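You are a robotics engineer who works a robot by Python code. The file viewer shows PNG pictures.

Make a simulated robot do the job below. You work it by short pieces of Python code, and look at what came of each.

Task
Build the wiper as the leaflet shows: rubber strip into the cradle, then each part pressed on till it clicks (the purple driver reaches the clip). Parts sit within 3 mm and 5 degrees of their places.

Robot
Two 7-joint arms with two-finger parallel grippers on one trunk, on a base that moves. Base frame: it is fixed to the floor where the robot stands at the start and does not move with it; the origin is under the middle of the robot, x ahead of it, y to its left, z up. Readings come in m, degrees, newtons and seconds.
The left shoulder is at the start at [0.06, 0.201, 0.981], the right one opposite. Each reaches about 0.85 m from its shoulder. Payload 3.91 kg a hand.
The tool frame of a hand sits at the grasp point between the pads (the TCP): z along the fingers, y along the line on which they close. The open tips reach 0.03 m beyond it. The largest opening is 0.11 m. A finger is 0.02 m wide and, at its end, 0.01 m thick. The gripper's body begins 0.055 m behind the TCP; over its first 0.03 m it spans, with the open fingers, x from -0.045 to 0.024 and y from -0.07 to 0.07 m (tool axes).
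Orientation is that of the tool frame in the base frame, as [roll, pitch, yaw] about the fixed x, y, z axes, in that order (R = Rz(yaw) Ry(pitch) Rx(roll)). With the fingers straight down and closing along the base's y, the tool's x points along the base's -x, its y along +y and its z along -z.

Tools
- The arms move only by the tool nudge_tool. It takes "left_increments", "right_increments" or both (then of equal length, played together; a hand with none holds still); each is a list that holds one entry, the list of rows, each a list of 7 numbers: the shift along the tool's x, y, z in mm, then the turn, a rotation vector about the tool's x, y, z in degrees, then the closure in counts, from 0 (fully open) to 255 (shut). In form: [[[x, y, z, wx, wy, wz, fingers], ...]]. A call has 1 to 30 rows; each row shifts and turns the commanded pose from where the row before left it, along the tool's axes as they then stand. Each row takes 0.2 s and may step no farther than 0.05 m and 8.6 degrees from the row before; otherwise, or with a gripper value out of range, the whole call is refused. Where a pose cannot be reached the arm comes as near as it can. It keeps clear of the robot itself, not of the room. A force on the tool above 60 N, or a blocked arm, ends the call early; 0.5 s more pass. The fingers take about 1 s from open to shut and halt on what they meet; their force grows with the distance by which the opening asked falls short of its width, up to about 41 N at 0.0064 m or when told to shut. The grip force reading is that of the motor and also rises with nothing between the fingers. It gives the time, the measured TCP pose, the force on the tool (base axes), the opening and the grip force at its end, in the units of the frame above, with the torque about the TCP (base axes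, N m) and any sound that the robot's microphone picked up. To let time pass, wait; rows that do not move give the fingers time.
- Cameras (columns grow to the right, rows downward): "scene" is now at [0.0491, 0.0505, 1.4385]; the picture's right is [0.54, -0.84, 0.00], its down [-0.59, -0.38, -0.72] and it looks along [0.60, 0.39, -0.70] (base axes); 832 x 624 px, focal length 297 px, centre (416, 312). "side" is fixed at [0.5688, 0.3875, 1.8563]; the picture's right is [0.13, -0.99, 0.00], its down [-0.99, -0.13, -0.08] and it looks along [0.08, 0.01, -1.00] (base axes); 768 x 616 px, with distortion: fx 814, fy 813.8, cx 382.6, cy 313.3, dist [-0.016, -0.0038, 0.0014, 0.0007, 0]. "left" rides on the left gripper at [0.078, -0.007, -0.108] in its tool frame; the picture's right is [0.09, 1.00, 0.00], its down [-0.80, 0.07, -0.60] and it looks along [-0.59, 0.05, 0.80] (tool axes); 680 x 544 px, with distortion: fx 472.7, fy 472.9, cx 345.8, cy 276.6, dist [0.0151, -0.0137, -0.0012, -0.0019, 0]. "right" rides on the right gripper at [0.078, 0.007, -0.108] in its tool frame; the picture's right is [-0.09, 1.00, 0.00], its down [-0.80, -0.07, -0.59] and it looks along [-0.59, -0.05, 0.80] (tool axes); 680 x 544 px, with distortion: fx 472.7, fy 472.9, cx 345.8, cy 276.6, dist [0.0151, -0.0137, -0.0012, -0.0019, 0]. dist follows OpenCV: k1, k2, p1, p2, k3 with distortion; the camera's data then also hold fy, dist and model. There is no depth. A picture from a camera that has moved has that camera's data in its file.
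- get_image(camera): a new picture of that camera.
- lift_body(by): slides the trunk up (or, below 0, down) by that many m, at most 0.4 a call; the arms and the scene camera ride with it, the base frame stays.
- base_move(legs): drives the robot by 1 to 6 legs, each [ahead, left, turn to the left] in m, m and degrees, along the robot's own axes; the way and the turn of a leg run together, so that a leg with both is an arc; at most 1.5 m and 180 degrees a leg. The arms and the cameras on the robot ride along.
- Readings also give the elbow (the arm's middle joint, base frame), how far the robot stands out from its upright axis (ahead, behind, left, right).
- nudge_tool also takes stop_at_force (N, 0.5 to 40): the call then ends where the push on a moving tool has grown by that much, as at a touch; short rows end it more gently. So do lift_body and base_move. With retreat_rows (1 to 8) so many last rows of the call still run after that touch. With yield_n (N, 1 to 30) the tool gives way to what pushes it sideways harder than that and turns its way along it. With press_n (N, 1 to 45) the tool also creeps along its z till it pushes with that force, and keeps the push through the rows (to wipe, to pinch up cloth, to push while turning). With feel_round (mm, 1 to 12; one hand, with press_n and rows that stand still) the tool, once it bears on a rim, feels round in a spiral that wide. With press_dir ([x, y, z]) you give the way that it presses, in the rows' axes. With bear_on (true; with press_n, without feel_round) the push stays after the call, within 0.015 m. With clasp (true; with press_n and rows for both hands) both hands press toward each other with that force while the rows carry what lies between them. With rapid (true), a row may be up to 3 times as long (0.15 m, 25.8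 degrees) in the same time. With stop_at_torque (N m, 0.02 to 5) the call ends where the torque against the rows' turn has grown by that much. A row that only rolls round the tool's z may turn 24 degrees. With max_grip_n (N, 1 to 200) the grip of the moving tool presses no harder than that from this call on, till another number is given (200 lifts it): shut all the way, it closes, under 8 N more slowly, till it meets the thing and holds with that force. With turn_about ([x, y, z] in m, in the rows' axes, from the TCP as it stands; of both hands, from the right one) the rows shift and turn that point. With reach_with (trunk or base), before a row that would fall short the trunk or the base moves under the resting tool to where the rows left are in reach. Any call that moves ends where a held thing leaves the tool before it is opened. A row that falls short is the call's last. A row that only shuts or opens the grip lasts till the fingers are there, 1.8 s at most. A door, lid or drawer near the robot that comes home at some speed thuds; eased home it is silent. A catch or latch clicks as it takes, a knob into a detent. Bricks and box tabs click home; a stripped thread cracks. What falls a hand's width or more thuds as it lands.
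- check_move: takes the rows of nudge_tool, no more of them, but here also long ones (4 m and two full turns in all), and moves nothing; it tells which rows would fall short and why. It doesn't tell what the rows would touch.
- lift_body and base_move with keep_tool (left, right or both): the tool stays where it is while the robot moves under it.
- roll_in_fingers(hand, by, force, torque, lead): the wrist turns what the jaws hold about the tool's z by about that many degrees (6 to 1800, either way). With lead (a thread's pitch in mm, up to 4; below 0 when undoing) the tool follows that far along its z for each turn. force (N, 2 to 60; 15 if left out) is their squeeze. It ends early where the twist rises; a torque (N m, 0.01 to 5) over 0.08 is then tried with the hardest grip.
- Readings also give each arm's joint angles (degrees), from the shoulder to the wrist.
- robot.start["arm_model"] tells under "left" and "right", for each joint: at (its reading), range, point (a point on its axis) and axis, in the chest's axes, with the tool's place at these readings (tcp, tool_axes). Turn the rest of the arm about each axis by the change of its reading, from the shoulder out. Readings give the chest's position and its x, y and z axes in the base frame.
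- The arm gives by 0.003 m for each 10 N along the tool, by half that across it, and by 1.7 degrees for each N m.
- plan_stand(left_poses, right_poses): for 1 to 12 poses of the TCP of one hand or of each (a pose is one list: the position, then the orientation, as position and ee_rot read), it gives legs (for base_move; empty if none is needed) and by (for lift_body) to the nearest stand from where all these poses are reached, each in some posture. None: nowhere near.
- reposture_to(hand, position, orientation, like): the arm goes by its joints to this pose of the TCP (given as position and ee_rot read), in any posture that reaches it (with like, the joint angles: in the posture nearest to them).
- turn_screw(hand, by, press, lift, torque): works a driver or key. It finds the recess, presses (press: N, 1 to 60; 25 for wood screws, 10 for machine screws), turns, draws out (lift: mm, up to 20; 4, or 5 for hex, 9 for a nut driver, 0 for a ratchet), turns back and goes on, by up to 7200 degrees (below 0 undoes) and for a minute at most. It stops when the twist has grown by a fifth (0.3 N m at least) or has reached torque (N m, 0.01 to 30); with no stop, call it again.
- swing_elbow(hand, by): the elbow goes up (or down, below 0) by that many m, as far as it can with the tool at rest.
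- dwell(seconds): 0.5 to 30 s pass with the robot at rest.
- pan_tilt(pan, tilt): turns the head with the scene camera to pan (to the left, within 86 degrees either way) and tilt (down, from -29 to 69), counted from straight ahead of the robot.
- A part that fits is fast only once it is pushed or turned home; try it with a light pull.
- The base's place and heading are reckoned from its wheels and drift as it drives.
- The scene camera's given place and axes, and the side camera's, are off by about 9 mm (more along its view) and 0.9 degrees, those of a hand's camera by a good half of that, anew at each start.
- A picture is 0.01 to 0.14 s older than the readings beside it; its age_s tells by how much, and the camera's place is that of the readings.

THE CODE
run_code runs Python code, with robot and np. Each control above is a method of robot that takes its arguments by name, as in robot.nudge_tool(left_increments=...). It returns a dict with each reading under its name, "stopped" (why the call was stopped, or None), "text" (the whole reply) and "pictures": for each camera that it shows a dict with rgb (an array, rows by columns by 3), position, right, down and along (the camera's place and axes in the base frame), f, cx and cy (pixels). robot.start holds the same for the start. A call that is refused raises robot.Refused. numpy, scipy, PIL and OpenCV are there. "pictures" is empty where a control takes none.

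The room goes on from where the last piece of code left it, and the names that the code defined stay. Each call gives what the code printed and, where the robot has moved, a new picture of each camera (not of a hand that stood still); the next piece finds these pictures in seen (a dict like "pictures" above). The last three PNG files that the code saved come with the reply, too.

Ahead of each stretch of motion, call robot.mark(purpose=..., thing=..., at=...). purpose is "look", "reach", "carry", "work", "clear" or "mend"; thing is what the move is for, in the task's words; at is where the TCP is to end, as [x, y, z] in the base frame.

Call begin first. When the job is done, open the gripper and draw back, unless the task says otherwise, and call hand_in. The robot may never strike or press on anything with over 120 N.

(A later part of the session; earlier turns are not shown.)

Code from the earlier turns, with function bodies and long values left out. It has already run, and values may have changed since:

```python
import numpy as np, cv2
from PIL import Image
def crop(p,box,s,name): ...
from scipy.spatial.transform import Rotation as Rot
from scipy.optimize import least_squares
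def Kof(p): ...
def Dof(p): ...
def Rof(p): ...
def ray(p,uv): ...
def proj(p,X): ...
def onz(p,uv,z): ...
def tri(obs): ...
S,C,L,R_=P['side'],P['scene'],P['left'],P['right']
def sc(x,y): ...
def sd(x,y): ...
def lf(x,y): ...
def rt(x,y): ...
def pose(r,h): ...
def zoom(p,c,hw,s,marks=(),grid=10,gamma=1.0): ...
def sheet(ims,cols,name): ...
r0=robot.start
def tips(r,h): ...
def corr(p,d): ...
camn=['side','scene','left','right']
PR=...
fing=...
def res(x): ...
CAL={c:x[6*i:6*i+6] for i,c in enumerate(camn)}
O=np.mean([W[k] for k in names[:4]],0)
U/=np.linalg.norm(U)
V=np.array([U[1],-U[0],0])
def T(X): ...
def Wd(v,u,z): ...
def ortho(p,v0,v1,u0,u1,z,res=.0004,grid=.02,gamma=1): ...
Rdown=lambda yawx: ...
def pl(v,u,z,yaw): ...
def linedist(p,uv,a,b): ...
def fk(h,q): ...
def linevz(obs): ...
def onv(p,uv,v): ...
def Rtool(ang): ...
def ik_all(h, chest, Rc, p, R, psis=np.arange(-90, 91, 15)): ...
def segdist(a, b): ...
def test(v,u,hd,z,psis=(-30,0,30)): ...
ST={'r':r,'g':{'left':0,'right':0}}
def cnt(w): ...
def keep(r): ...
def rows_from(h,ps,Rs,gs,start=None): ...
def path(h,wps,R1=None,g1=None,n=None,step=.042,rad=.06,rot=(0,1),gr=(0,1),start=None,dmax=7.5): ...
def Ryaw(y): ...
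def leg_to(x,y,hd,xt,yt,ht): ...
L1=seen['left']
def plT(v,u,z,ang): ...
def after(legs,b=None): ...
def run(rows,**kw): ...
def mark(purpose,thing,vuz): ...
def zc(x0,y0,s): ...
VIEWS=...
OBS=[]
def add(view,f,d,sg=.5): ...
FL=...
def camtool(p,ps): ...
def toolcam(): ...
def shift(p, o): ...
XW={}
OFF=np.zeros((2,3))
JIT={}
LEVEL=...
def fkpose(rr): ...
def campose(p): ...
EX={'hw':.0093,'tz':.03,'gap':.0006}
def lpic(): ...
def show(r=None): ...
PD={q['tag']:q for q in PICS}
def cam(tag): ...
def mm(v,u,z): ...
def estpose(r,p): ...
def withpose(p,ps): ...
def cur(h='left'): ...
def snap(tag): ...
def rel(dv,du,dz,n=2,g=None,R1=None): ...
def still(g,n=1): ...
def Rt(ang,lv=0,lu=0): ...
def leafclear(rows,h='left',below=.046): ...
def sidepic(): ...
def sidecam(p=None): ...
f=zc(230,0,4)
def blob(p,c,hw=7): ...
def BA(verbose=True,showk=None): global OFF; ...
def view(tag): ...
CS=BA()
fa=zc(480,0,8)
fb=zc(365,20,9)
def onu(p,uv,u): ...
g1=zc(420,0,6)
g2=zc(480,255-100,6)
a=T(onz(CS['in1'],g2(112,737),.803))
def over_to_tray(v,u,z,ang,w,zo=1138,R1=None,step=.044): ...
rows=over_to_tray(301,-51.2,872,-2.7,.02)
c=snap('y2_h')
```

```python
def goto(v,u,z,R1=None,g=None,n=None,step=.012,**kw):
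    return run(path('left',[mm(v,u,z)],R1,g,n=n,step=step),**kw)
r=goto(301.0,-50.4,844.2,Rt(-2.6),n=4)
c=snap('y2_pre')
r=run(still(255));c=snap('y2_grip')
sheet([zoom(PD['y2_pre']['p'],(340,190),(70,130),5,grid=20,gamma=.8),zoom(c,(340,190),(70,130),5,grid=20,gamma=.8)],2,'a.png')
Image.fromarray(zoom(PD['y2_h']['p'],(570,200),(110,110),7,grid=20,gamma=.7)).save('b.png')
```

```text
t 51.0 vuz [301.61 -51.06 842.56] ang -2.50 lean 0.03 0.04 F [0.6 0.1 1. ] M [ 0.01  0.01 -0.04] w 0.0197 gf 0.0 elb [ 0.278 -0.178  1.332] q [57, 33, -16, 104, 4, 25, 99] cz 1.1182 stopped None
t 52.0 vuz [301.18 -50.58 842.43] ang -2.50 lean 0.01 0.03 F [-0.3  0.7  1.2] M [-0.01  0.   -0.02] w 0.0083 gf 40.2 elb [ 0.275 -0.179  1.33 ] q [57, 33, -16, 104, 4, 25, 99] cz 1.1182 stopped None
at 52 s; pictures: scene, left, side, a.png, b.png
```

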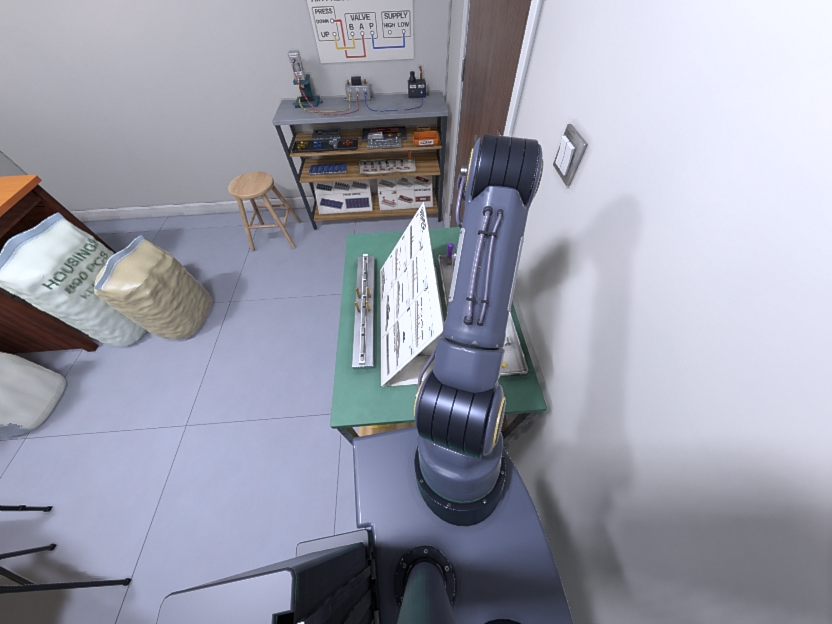

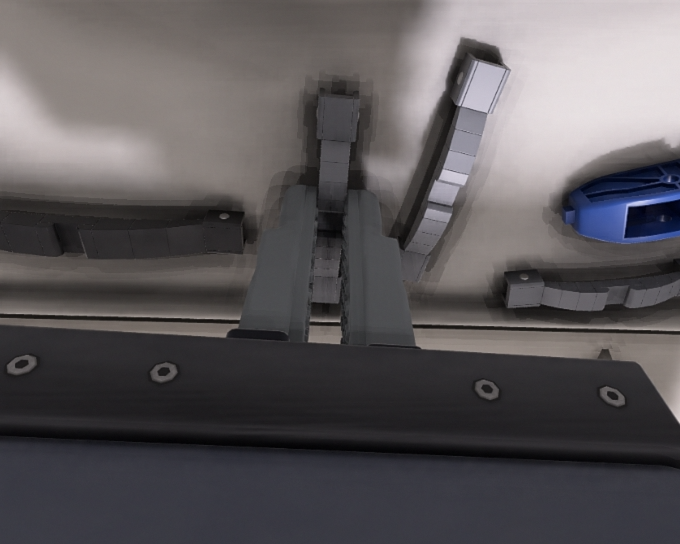

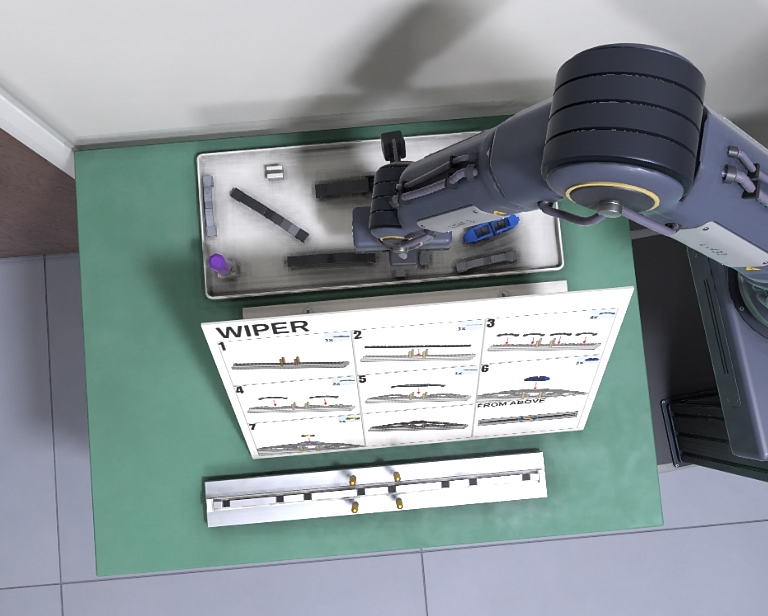

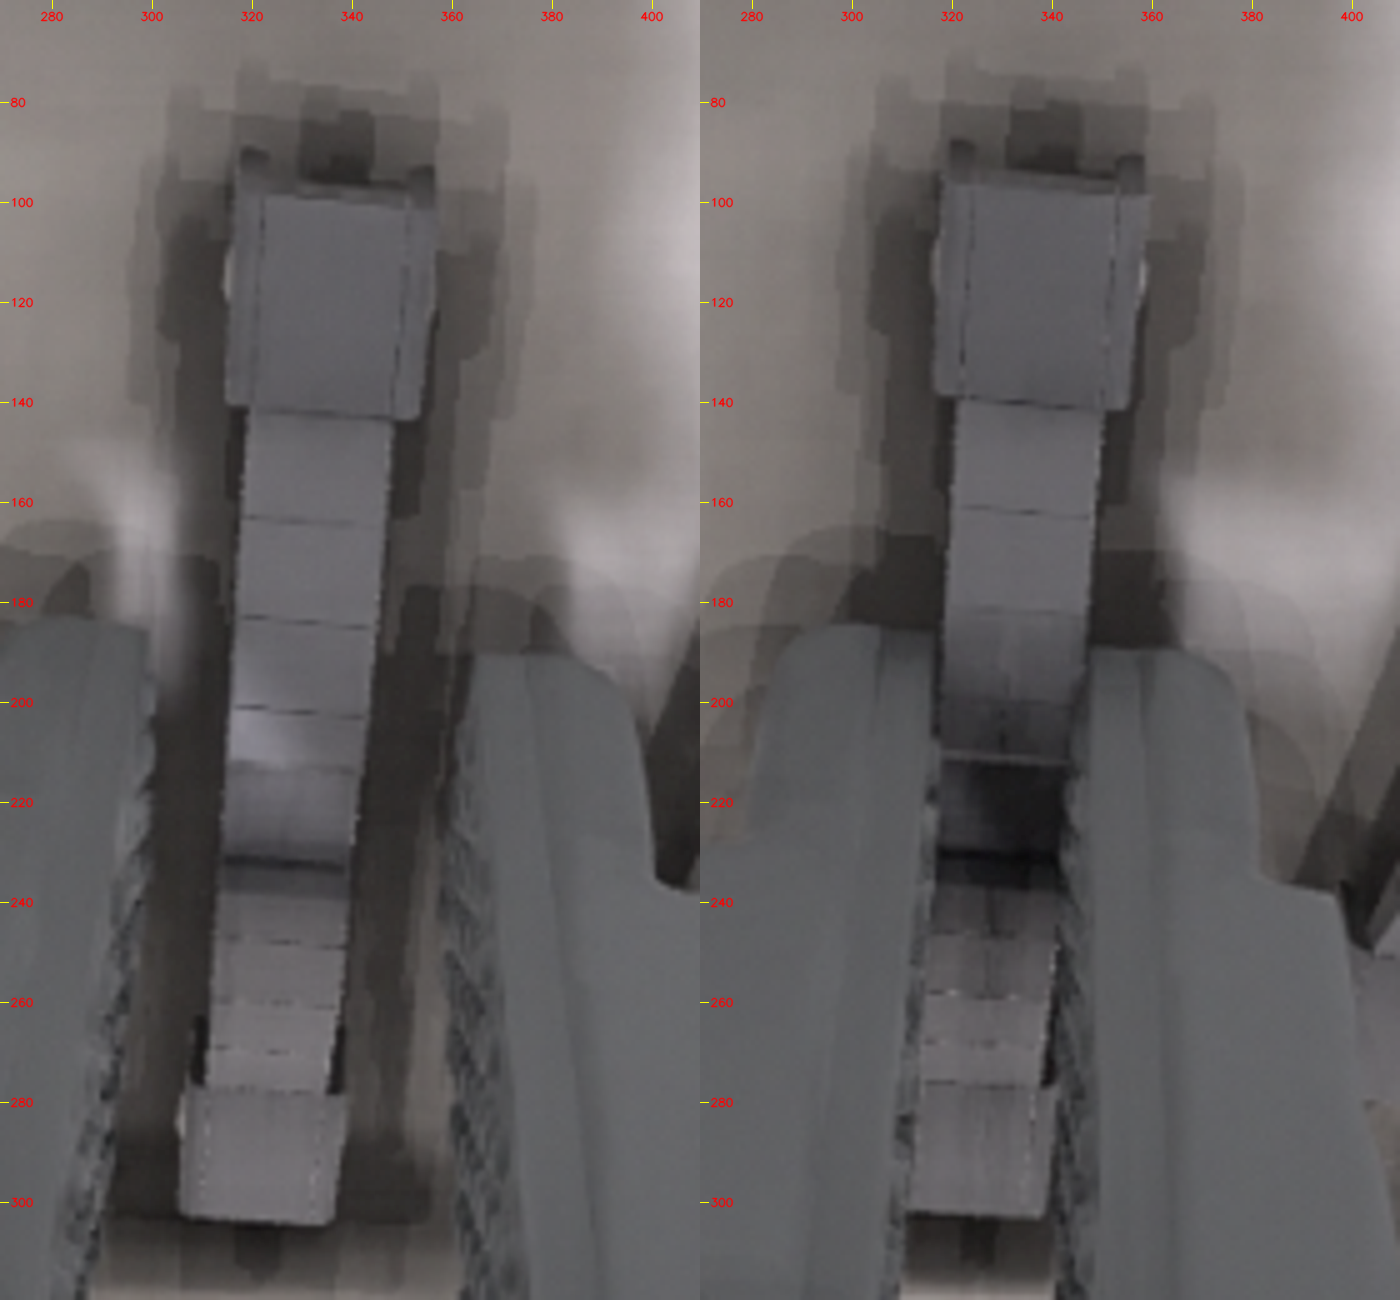

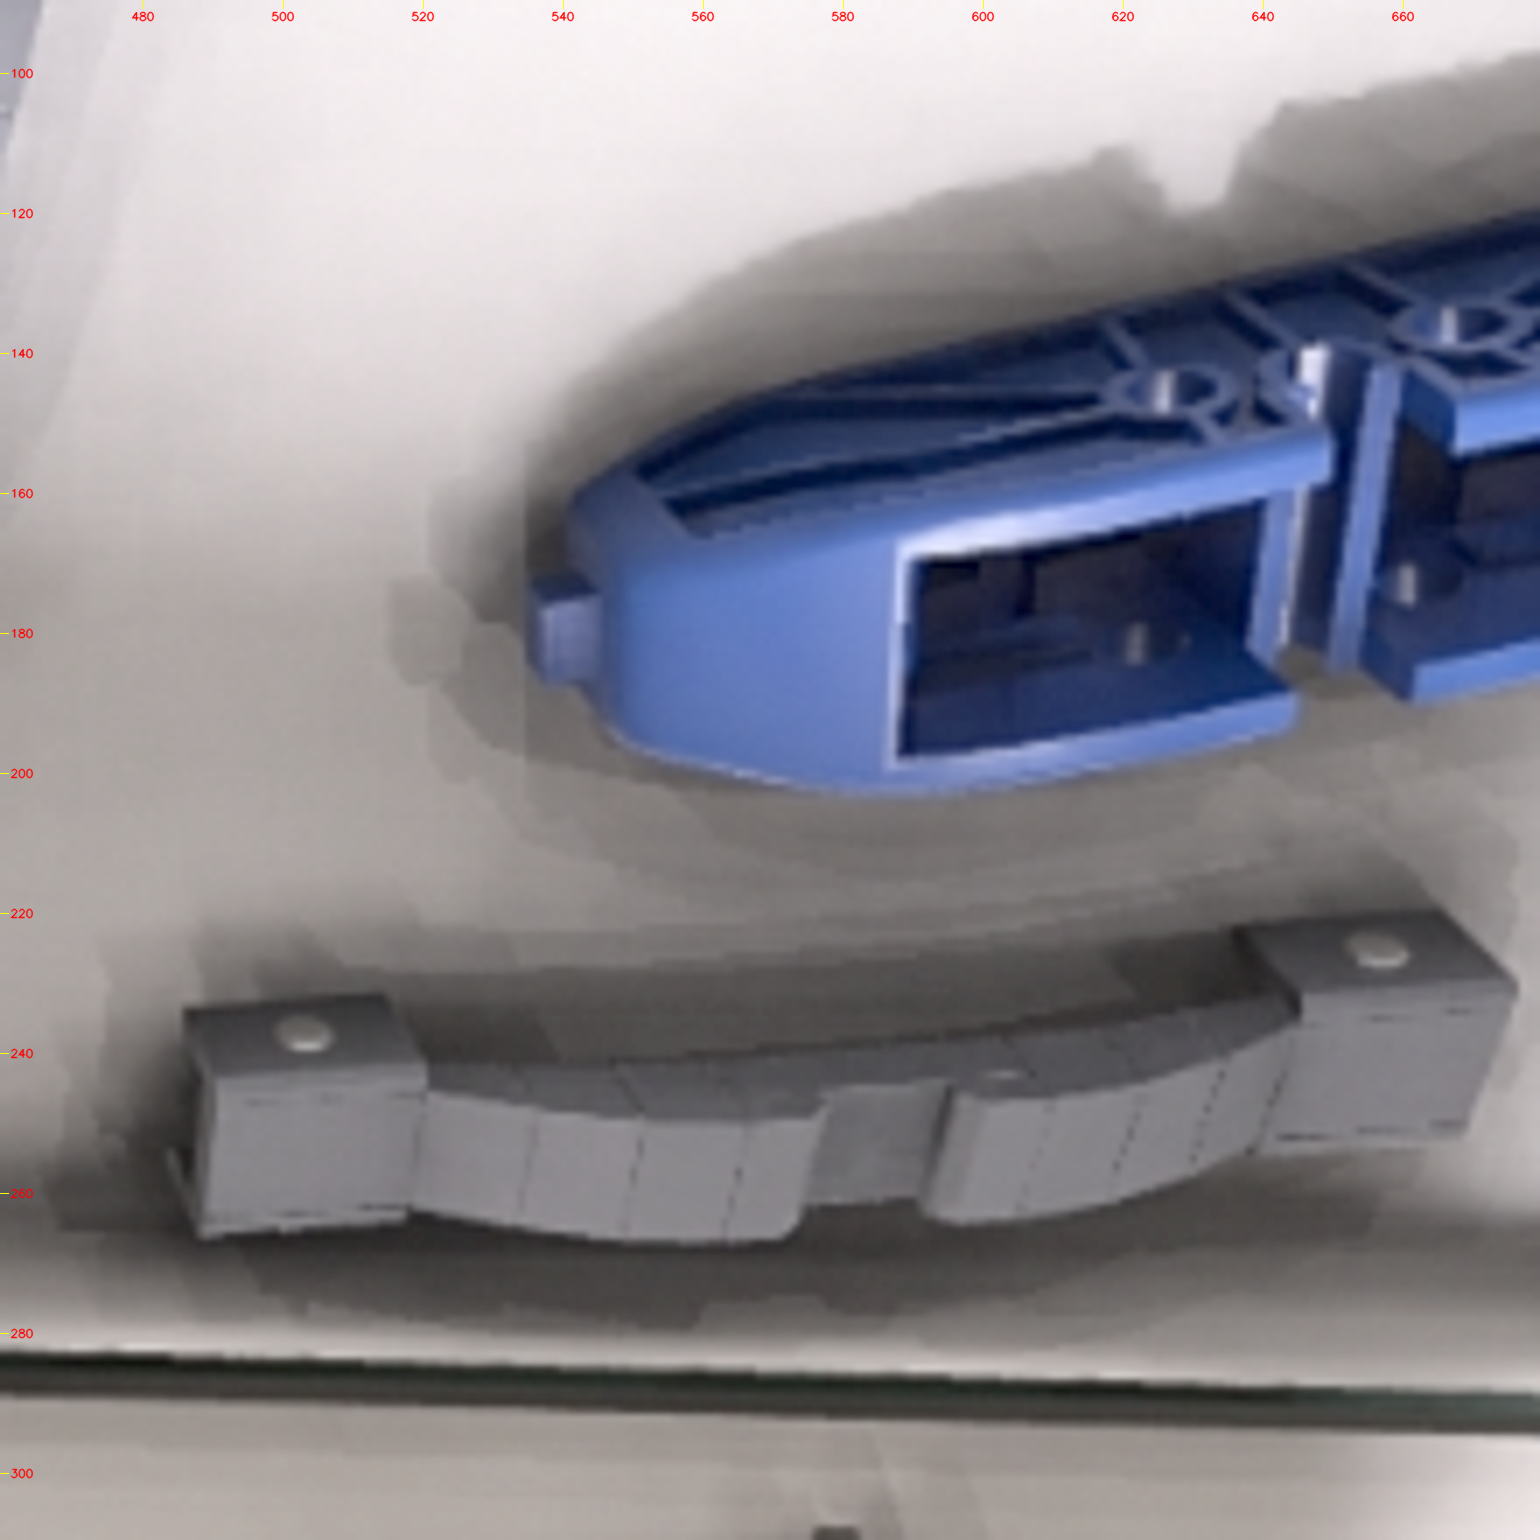

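```python
fg=zc(270-140,60,5)
def intool(c,ps,uv,z): return ps[1].T@(onz(c,uv,z)-ps[0])*1000
ps=PD['y2_grip']['pose']
for q in((938,180),(1148,193),(1043,1218),(935,395),(1130,409),(1053,1086)): print(intool(c,ps,fg(*q),.815))
def over_to_cradle(v,u,z,ang,zo=1148,lift=25,R1=None,step=.044,below=.04):
    p=T(cur()[0])*1000
    wp=[mm(p[0],p[1],p[2]+lift),mm(max(min(p[0],330),290),p[1]+(u-p[1])*.15,zo),mm(95,p[1]+(u-p[1])*.7,zo),mm(v,u,z+55),mm(v,u,z)]
    return path('left',wp,Rt(ang) if R1 is None else R1,rad=[.012,.08,.08,.04],step=step,rot=(.18,.85))
mark('carry','first small yoke',(-.0035,.055,.864))
rows=over_to_cradle(-3.5,55,880,-89.65)
print(len(rows),leafclear(rows,below=.04),robot.check_move(left_increments=[rows])['text'],np.round(rows[:4],1))
r=run(rows);c=snap('y2_c1')
Image.fromarray(zoom(c,(340,170),(110,170),4,grid=20,gamma=.9)).save('a.png')
```

```text
[39.7744 -6.3909 27.4418]
[40.114   5.7767 27.4357]
[-37.8486   5.7533  27.4193]
[27.0651 -5.9368 27.4389]
[27.2263  6.0155 27.4328]
[-24.9521   5.4871  27.4221]
20 0.043 every row is in reach [[  0.   -0.  -12.7   0.    0.    0.  255. ]
 [ -0.   -1.  -29.7   0.    0.    0.  255. ]
 [ -0.1  -2.4 -42.4   0.    0.    0.  255. ]
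 [ -0.1  -2.4 -42.4   0.    0.    0.  255. ]]
t 57.0 vuz [ -2.65  57.29 880.27] ang -89.79 lean 0.10 0.15 F [ 0.3 -1.1 -0.6] M [ 0.02 -0.    0.  ] w 0.0082 gf 41.4 elb [ 0.155 -0.133  1.274] q [93, 42, -25, 71, 30, 53, -40] cz 1.1182 stopped None
at 57 s; pictures: scene, left, side, a.png
```

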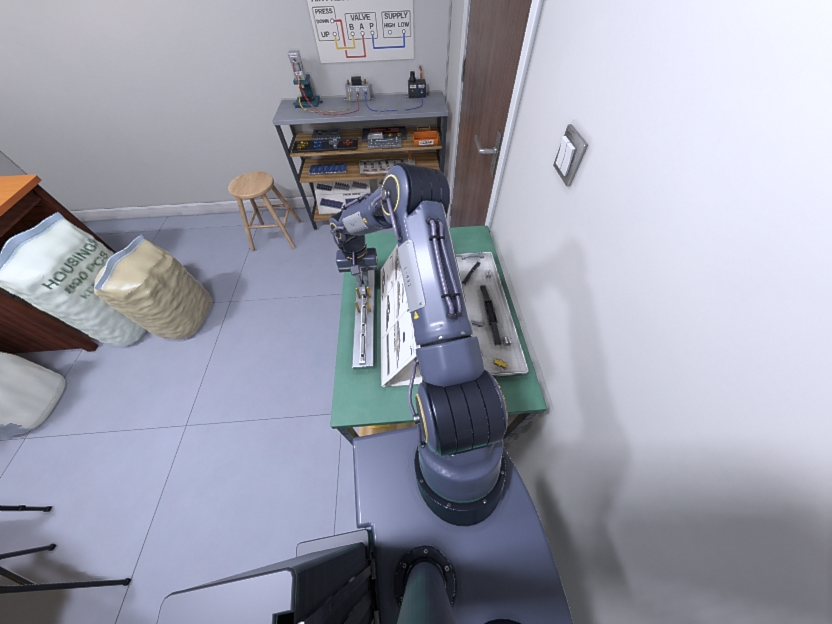

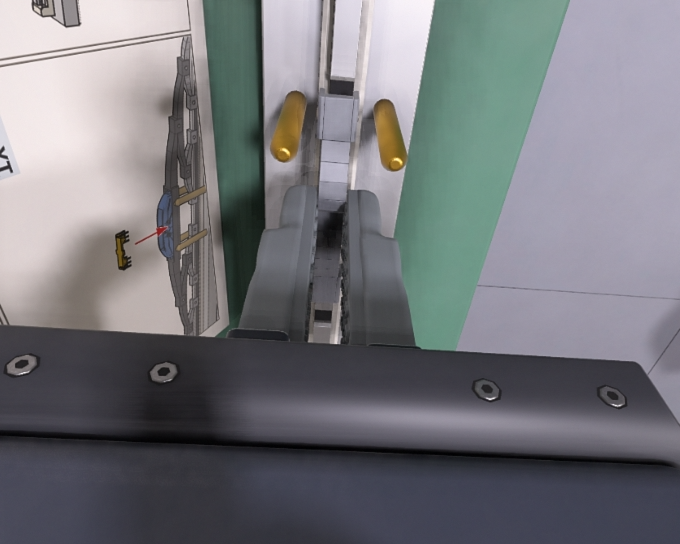

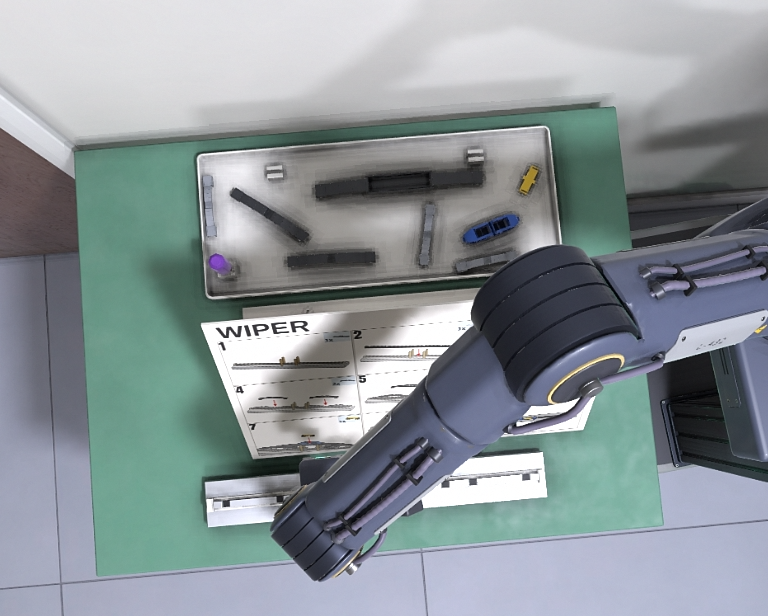

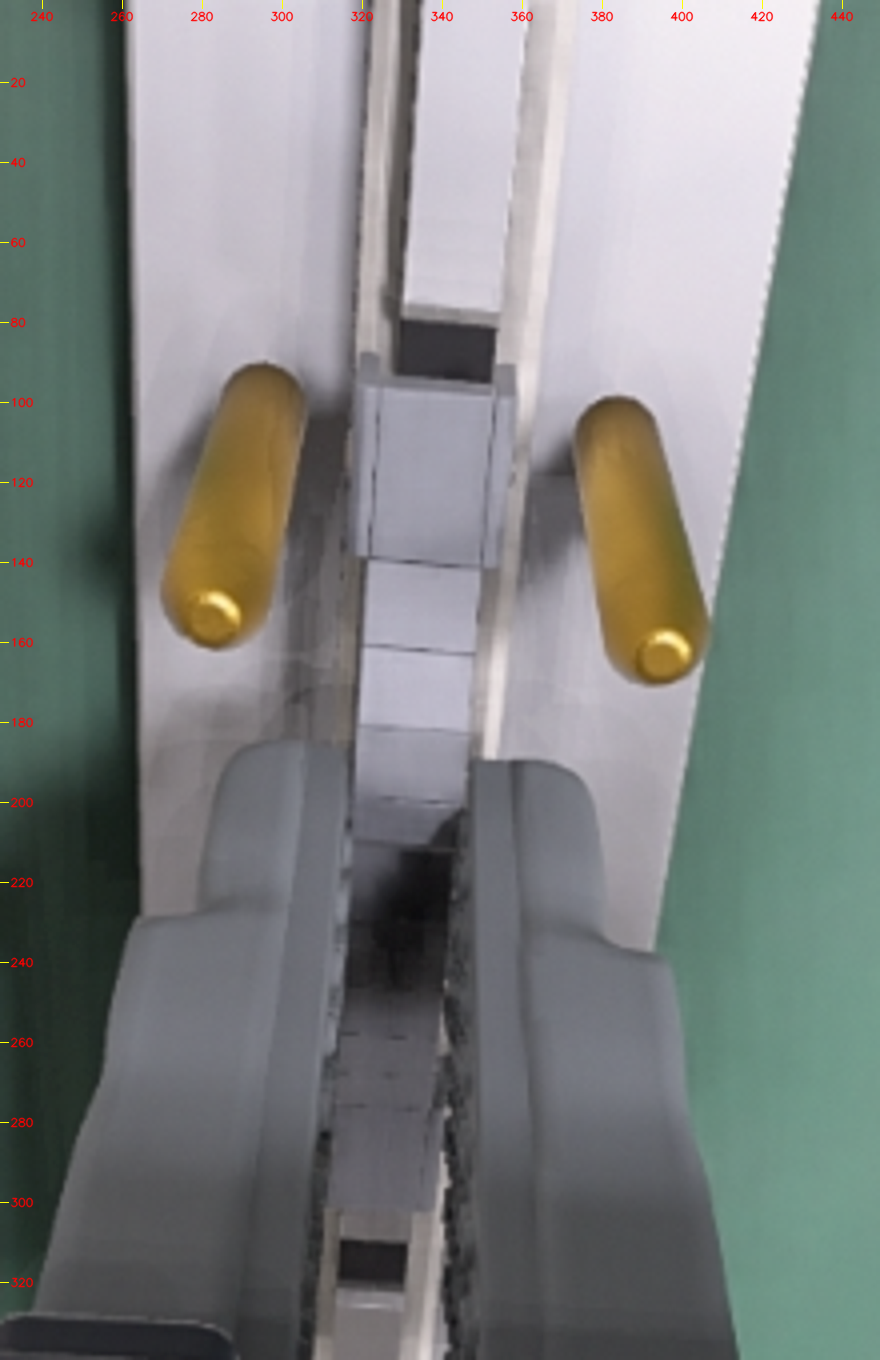

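```python
def pz(c,f,qs,z): return np.array([T(onz(c,f(*q),z/1000))*1000 for q in qs])
zt=T(cur()[0])[2]*1000-27.4
print('strip',pz(c,f,[(403,303),(502,310),(340,1238),(406,1243)],833.7))
print('yoke',pz(c,f,[(358,385),(516,397),(328,1206),(432,1212),(353,555),(501,568)],zt))
print('pins',pz(c,f,[(213,615),(663,654)],866.2))
view('y2_c1');add('y2_c1',f,{'pin FL':(213,615),'pin NL':(663,654),'c5L':(403,303),'c5R':(502,310)})
print(pz(cam('st_rel'),f,[(398,227),(472,232),(362,803),(424,807),(348,1027),(404,1031)],833.7))
print(pz(cam('st_rel'),f,[(391,333),(466,338),(360,872),(420,877),(346,1086),(401,1091)],833.7))
```

```text
strip [[  0.5873  16.5695 833.7   ]
 [ -7.3535  16.3672 833.7   ]
 [  0.5407 115.8404 833.7   ]
 [ -6.8588 115.9384 833.7   ]]
yoke [[  3.3833  17.5885 852.8727]
 [ -8.0673  17.3785 852.8727]
 [  1.8751  95.077  852.8727]
 [ -8.2383  94.9567 852.8727]
 [  3.0583  30.1654 852.8727]
 [ -8.2863  30.1507 852.8727]]
pins [[ 12.3542  30.2647 866.2   ]
 [-19.6633  30.2681 866.2   ]]
[[ -0.2598  17.6523 833.7   ]
 [ -7.8483  17.4492 833.7   ]
 [ -0.2257  83.4829 833.7   ]
 [ -7.8896  83.3842 833.7   ]
 [ -0.2415 117.0576 833.7   ]
 [ -7.7664 117.0886 833.7   ]]
[[ -0.2087  28.0211 833.7   ]
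 [ -8.1494  27.8231 833.7   ]
 [ -0.5195  93.2143 833.7   ]
 [ -8.1357  93.2987 833.7   ]
 [ -0.4801 126.8725 833.7   ]
 [ -8.0558 127.1067 833.7   ]]
at 57 s; pictures: none, as the robot has not moved
```

```python
def Rz(d): return Rot.from_rotvec([0,0,np.radians(d)]).as_matrix()
def descend(dv,du,dyaw,depth,first=4,rowmm=3,stop=4):
    p,R=cur();R1=Rz(dyaw)@R;lat=(dv*V+du*U)/1000;g=ST['g']['left']
    ps=[p+lat*.6+[0,0,-first/2000],p+lat+[0,0,-first/1000]];Rs=[Rz(dyaw*.6)@R,R1]
    n=int(np.ceil((depth-first)/rowmm))
    for k in range(1,n+1): ps.append(p+lat+[0,0,-(first+(depth-first)*k/n)/1000]);Rs.append(R1)
    return run(rows_from('left',ps,Rs,[g]*len(ps)),stop_at_force=stop)
mark('work','first small yoke',(-.0035,.0555,.863))
r=descend(-.9,-1.85,-.25,20);c=snap('y2_c2')
Image.fromarray(zoom(c,(340,170),(110,170),4,grid=20,gamma=.9)).save('a.png')
```

```text
t 59.1 vuz [ -3.28  54.14 868.13] ang -90.21 lean 0.13 0.25 F [0.3 1.6 0.8] M [ 0.03  0.01 -0.04] w 0.0082 gf 41.2 elb [ 0.152 -0.132  1.271] q [94, 43, -24, 72, 30, 51, -41] cz 1.1182 stopped stopped in row 8 (left hand): the force on the tool changed by as much as was asked; the commanded pose now lies on the row's line, as far along as the tool got
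   >> stopped in row 8 (left hand): the force on the tool changed by as much as was asked; the commanded pose now lies on the row's line, as far along as the tool got
at 59 s; pictures: scene, left, side, a.png
```

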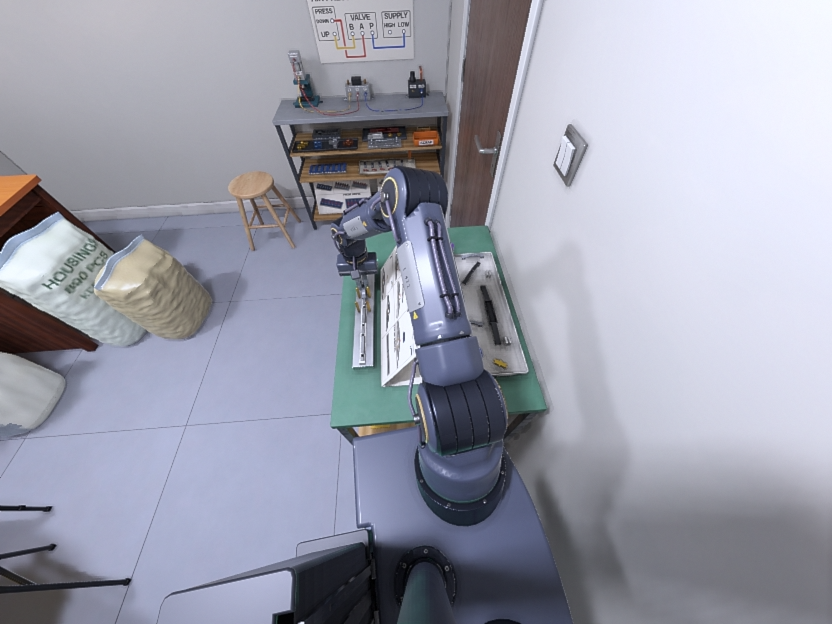

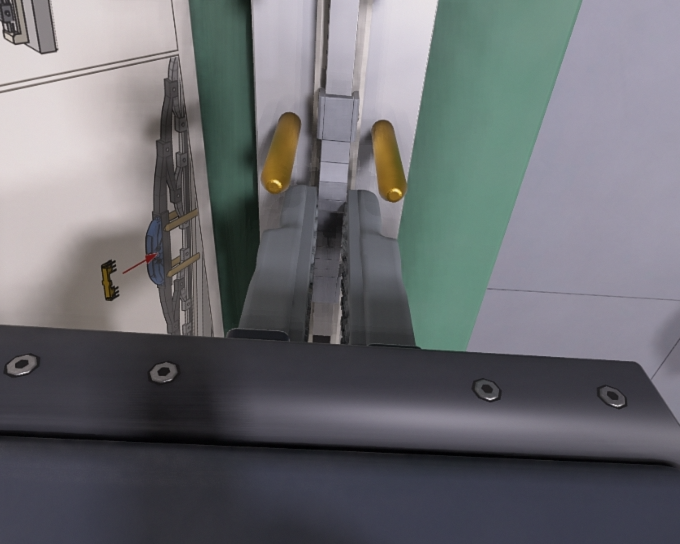

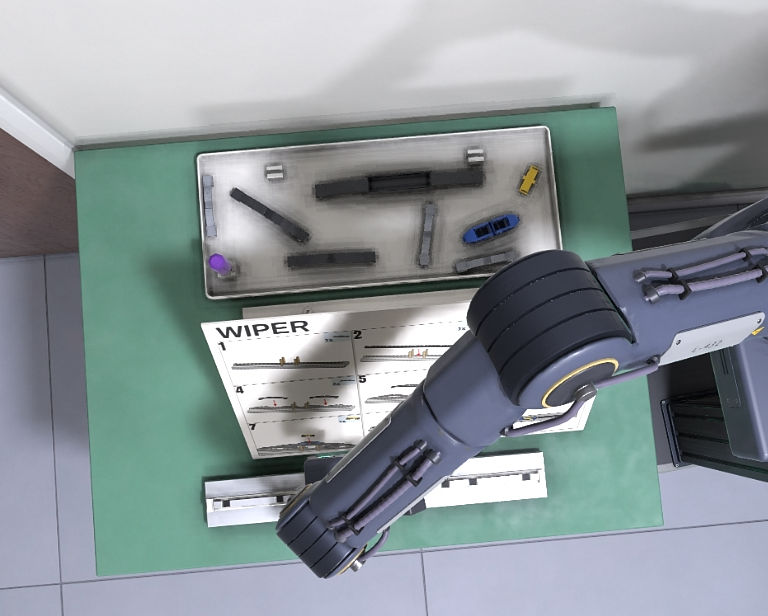

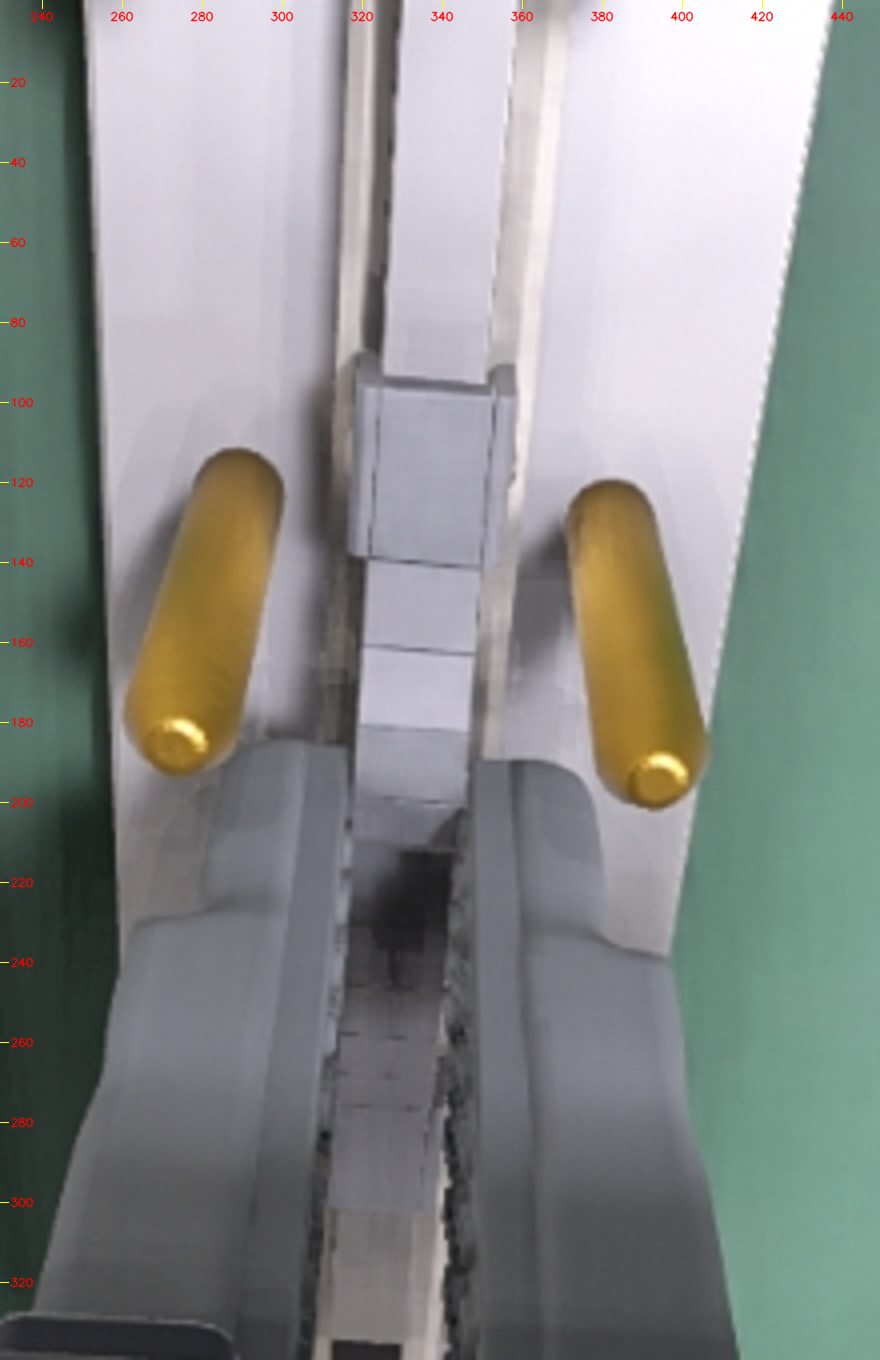

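```python
zt=T(cur()[0])[2]*1000-27.4
print('pins',pz(c,f,[(177,741),(658,778)],866.2),'n7',pz(c,f,[(332,1341),(402,1346)],833.7),'yoke',pz(c,f,[(358,385),(516,397),(328,1206),(432,1212)],zt))
r=run(still(255,8),press_n=20);c=snap('y2_c3')
Image.fromarray(zoom(c,(340,170),(110,170),4,grid=20,gamma=.9)).save('a.png')
```

```text
pins [[ 12.6779  30.8186 866.2   ]
 [-19.6012  30.861  866.2   ]] n7 [[  0.4473 117.0162 833.7   ]
 [ -7.1375 117.1665 833.7   ]] yoke [[  2.4648  14.4303 840.7347]
 [ -8.9808  14.3033 840.7347]
 [  1.5303  92.013  840.7347]
 [ -8.5889  91.964  840.7347]]
t 60.9 vuz [ -4.05  54.8  865.85] ang -90.24 lean 0.07 0.48 F [ 3.1  0.3 19.2] M [-0.06 -0.1   0.04] w 0.0082 gf 41.1 elb [ 0.153 -0.13   1.27 ] q [94, 44, -24, 72, 30, 51, -41] cz 1.119 stopped None
   >> heard: snap
at 61 s; pictures: scene, side, a.png
```

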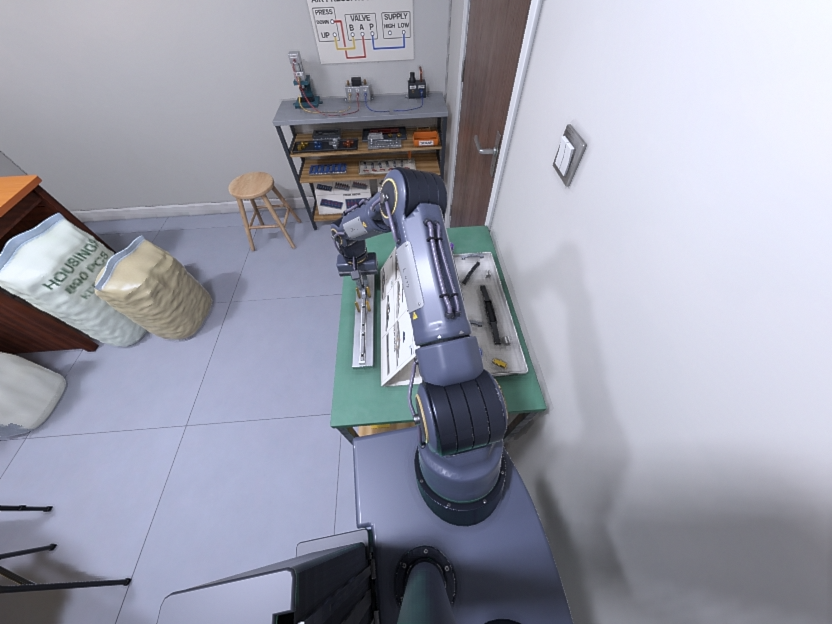

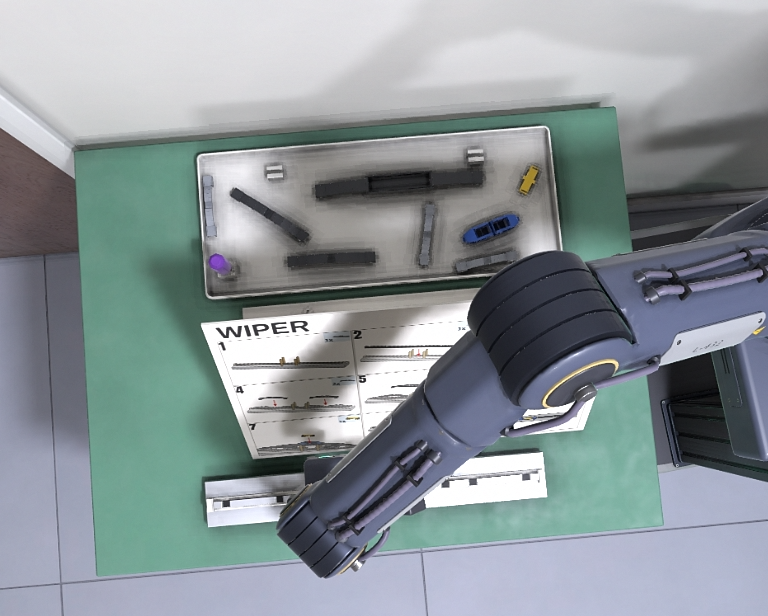

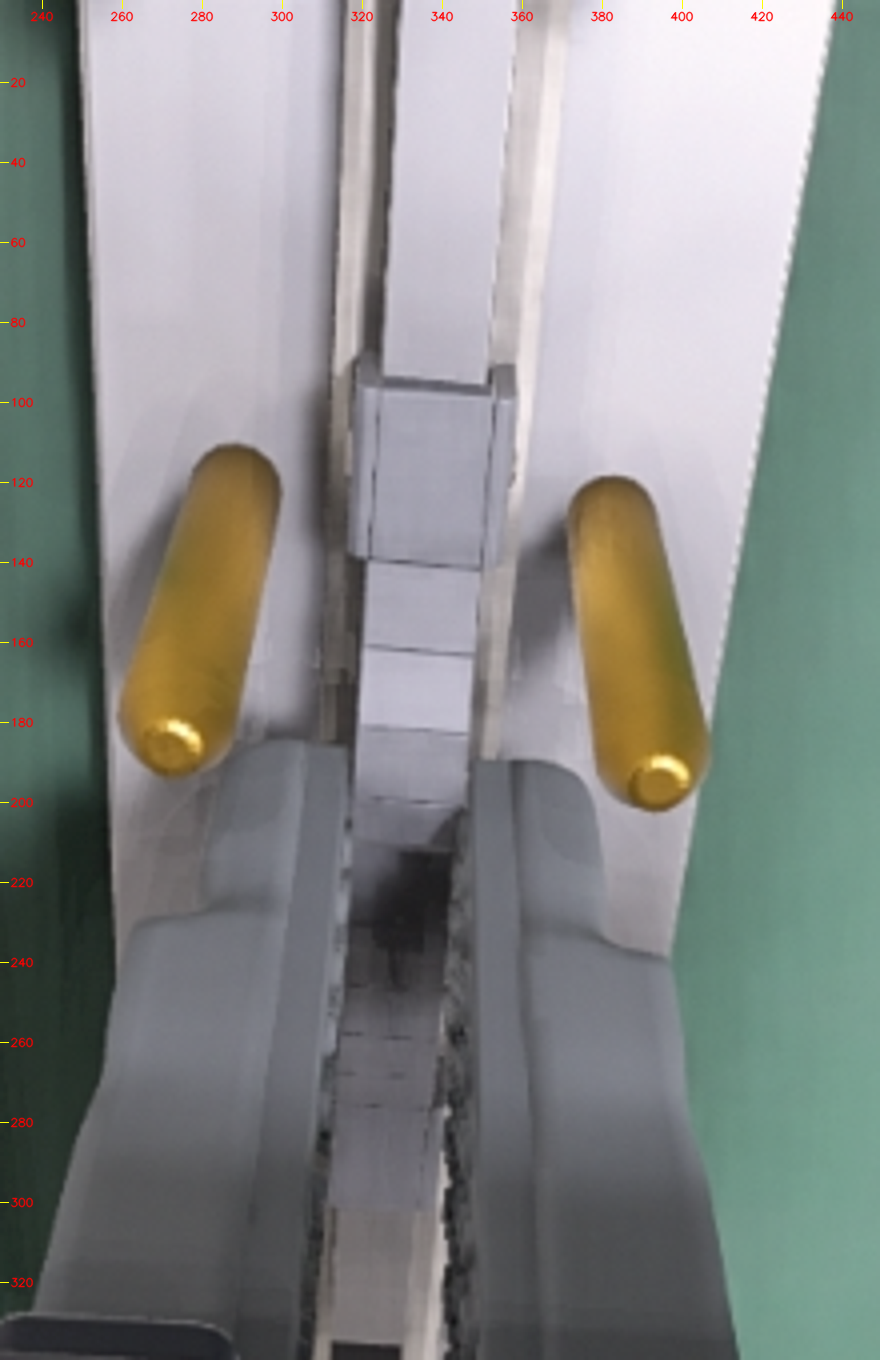

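```python
zt=T(cur()[0])[2]*1000-27.4
print('pins',pz(c,f,[(173,742),(659,781)],866.2),'n7',pz(c,f,[(332,1343),(402,1347)],833.7),'yoke',pz(c,f,[(358,385),(516,397),(328,1206),(432,1212)],zt))
r=run(rel(0,0,7.7,n=3));c=snap('y2_c4')
sheet([zoom(PD[t]['p'],(340,172),(80,172),4,grid=20,gamma=.9) for t in('y2_c3','y2_c4')],2,'a.png')
```

```text
pins [[ 11.8727  30.3457 866.2   ]
 [-20.0983  30.5406 866.2   ]] n7 [[ -0.3525 116.0867 833.7   ]
 [ -7.8296 116.0992 833.7   ]] yoke [[  1.645   15.1379 838.4544]
 [ -9.7883  15.0207 838.4544]
 [  0.7589  92.8909 838.4544]
 [ -9.3712  92.856  838.4544]]
t 61.6 vuz [ -4.14  54.82 865.92] ang -90.24 lean 0.07 0.40 F [-0.   2.6  4. ] M [ 0.03 -0.05  0.04] w 0.0082 gf 41.3 elb [ 0.153 -0.132  1.267] q [94, 44, -24, 72, 30, 51, -41] cz 1.1171 stopped None
at 62 s; pictures: scene, side, a.png
```

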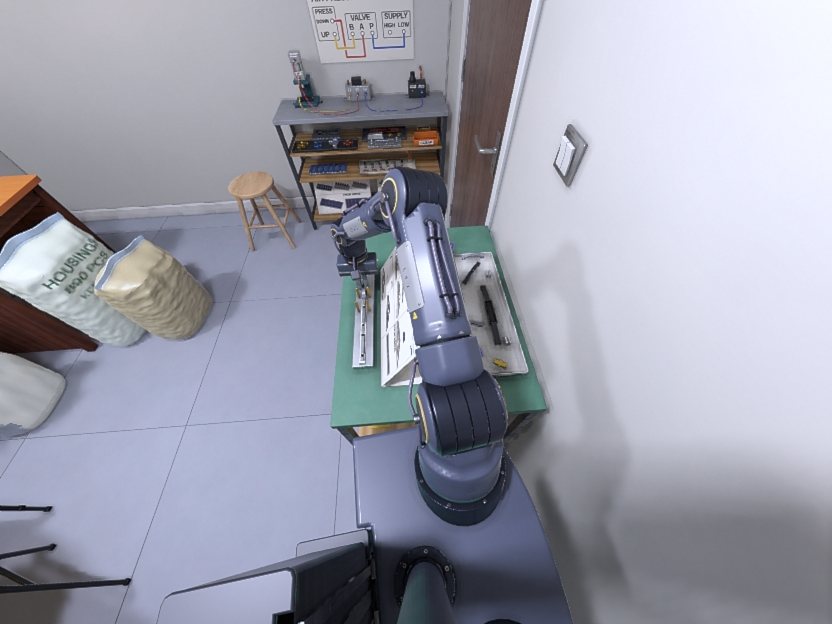

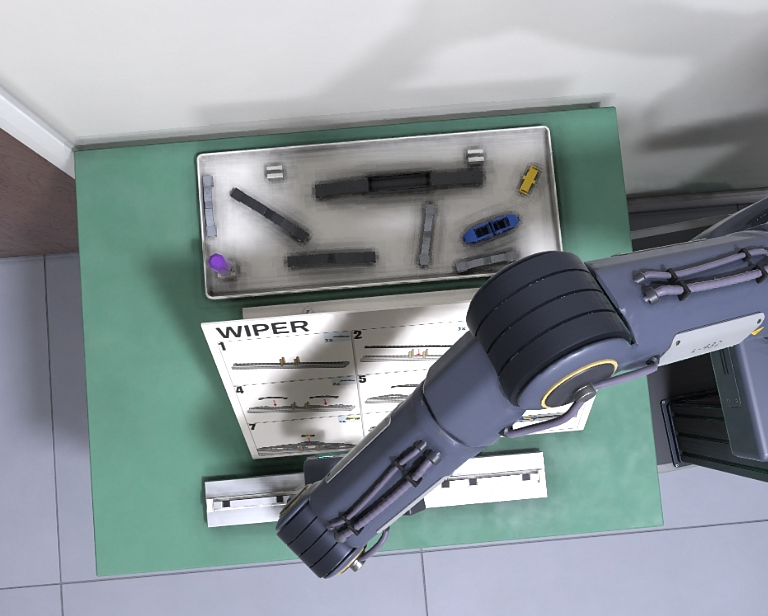

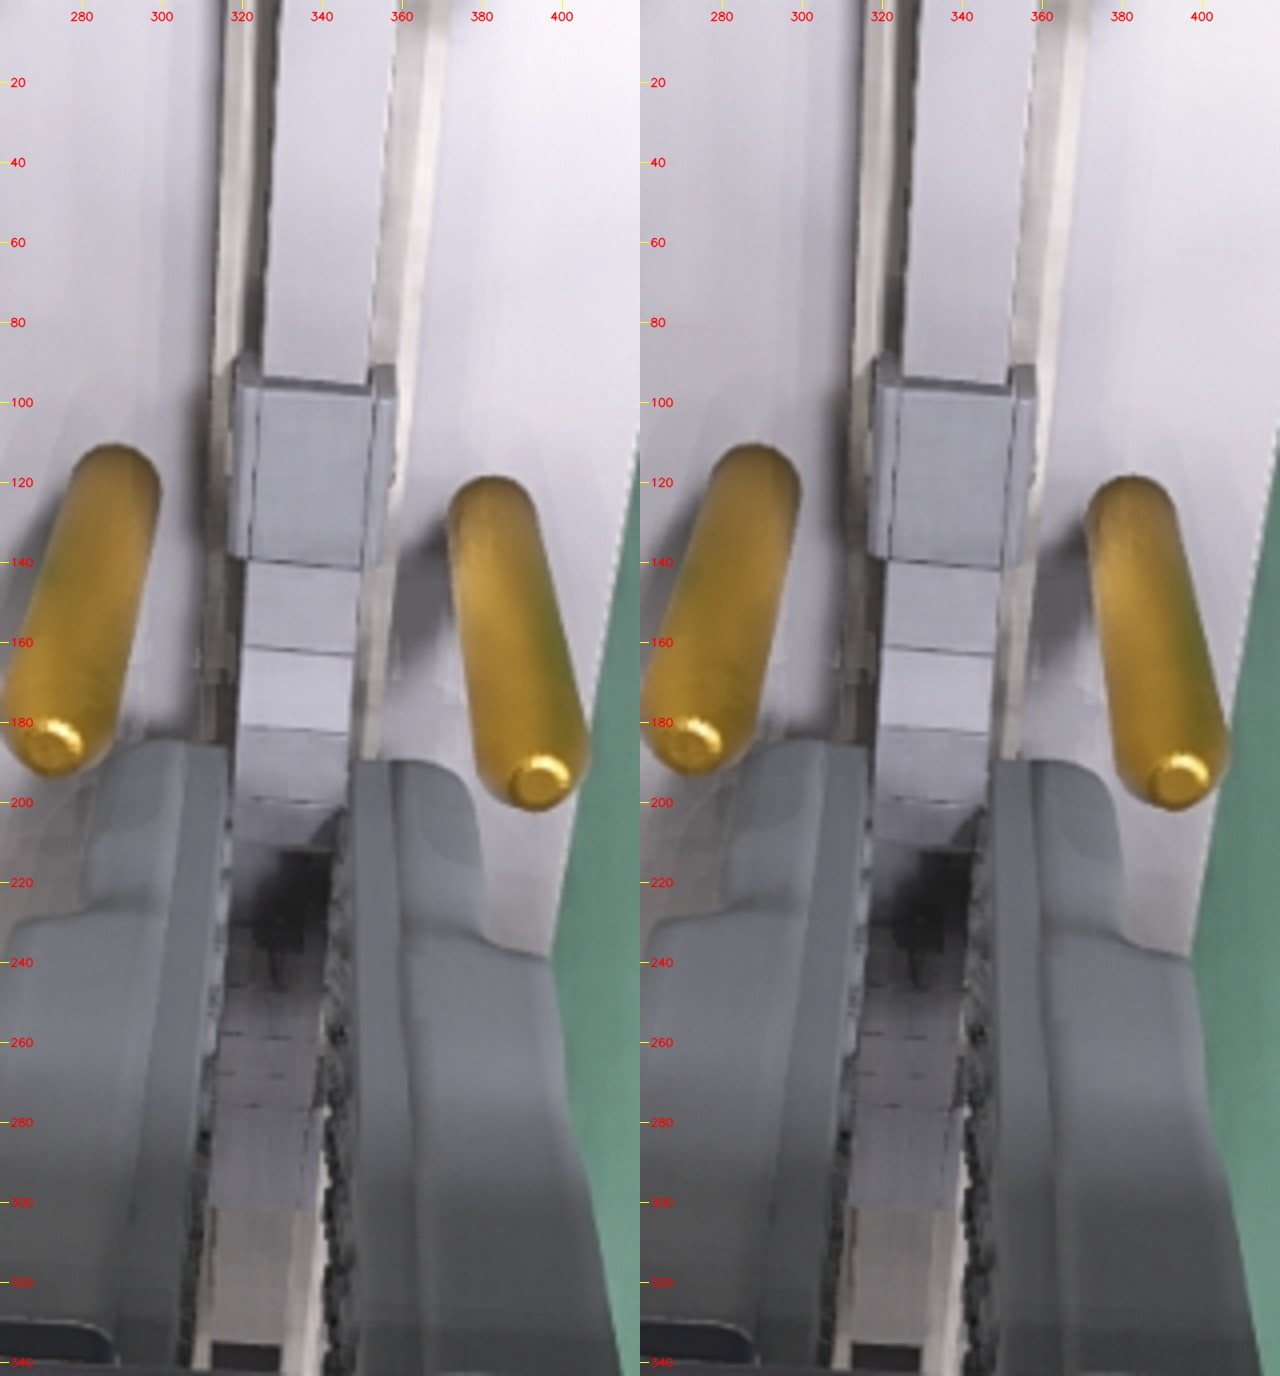

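```python
r=run(rel(0,.6,4,n=2));c=snap('y2_c5')
sheet([zoom(PD[t]['p'],(340,172),(80,172),4,grid=20,gamma=.9) for t in('y2_c4','y2_c5')],2,'a.png')
```

```text
t 62.1 vuz [ -3.88  54.82 865.96] ang -90.24 lean -0.04 0.39 F [-0.8  3.6 -0.9] M [0.14 0.03 0.02] w 0.0082 gf 40.8 elb [ 0.153 -0.132  1.268] q [94, 44, -24, 72, 30, 50, -41] cz 1.1172 stopped None
at 62 s; pictures: scene, side, a.png
```

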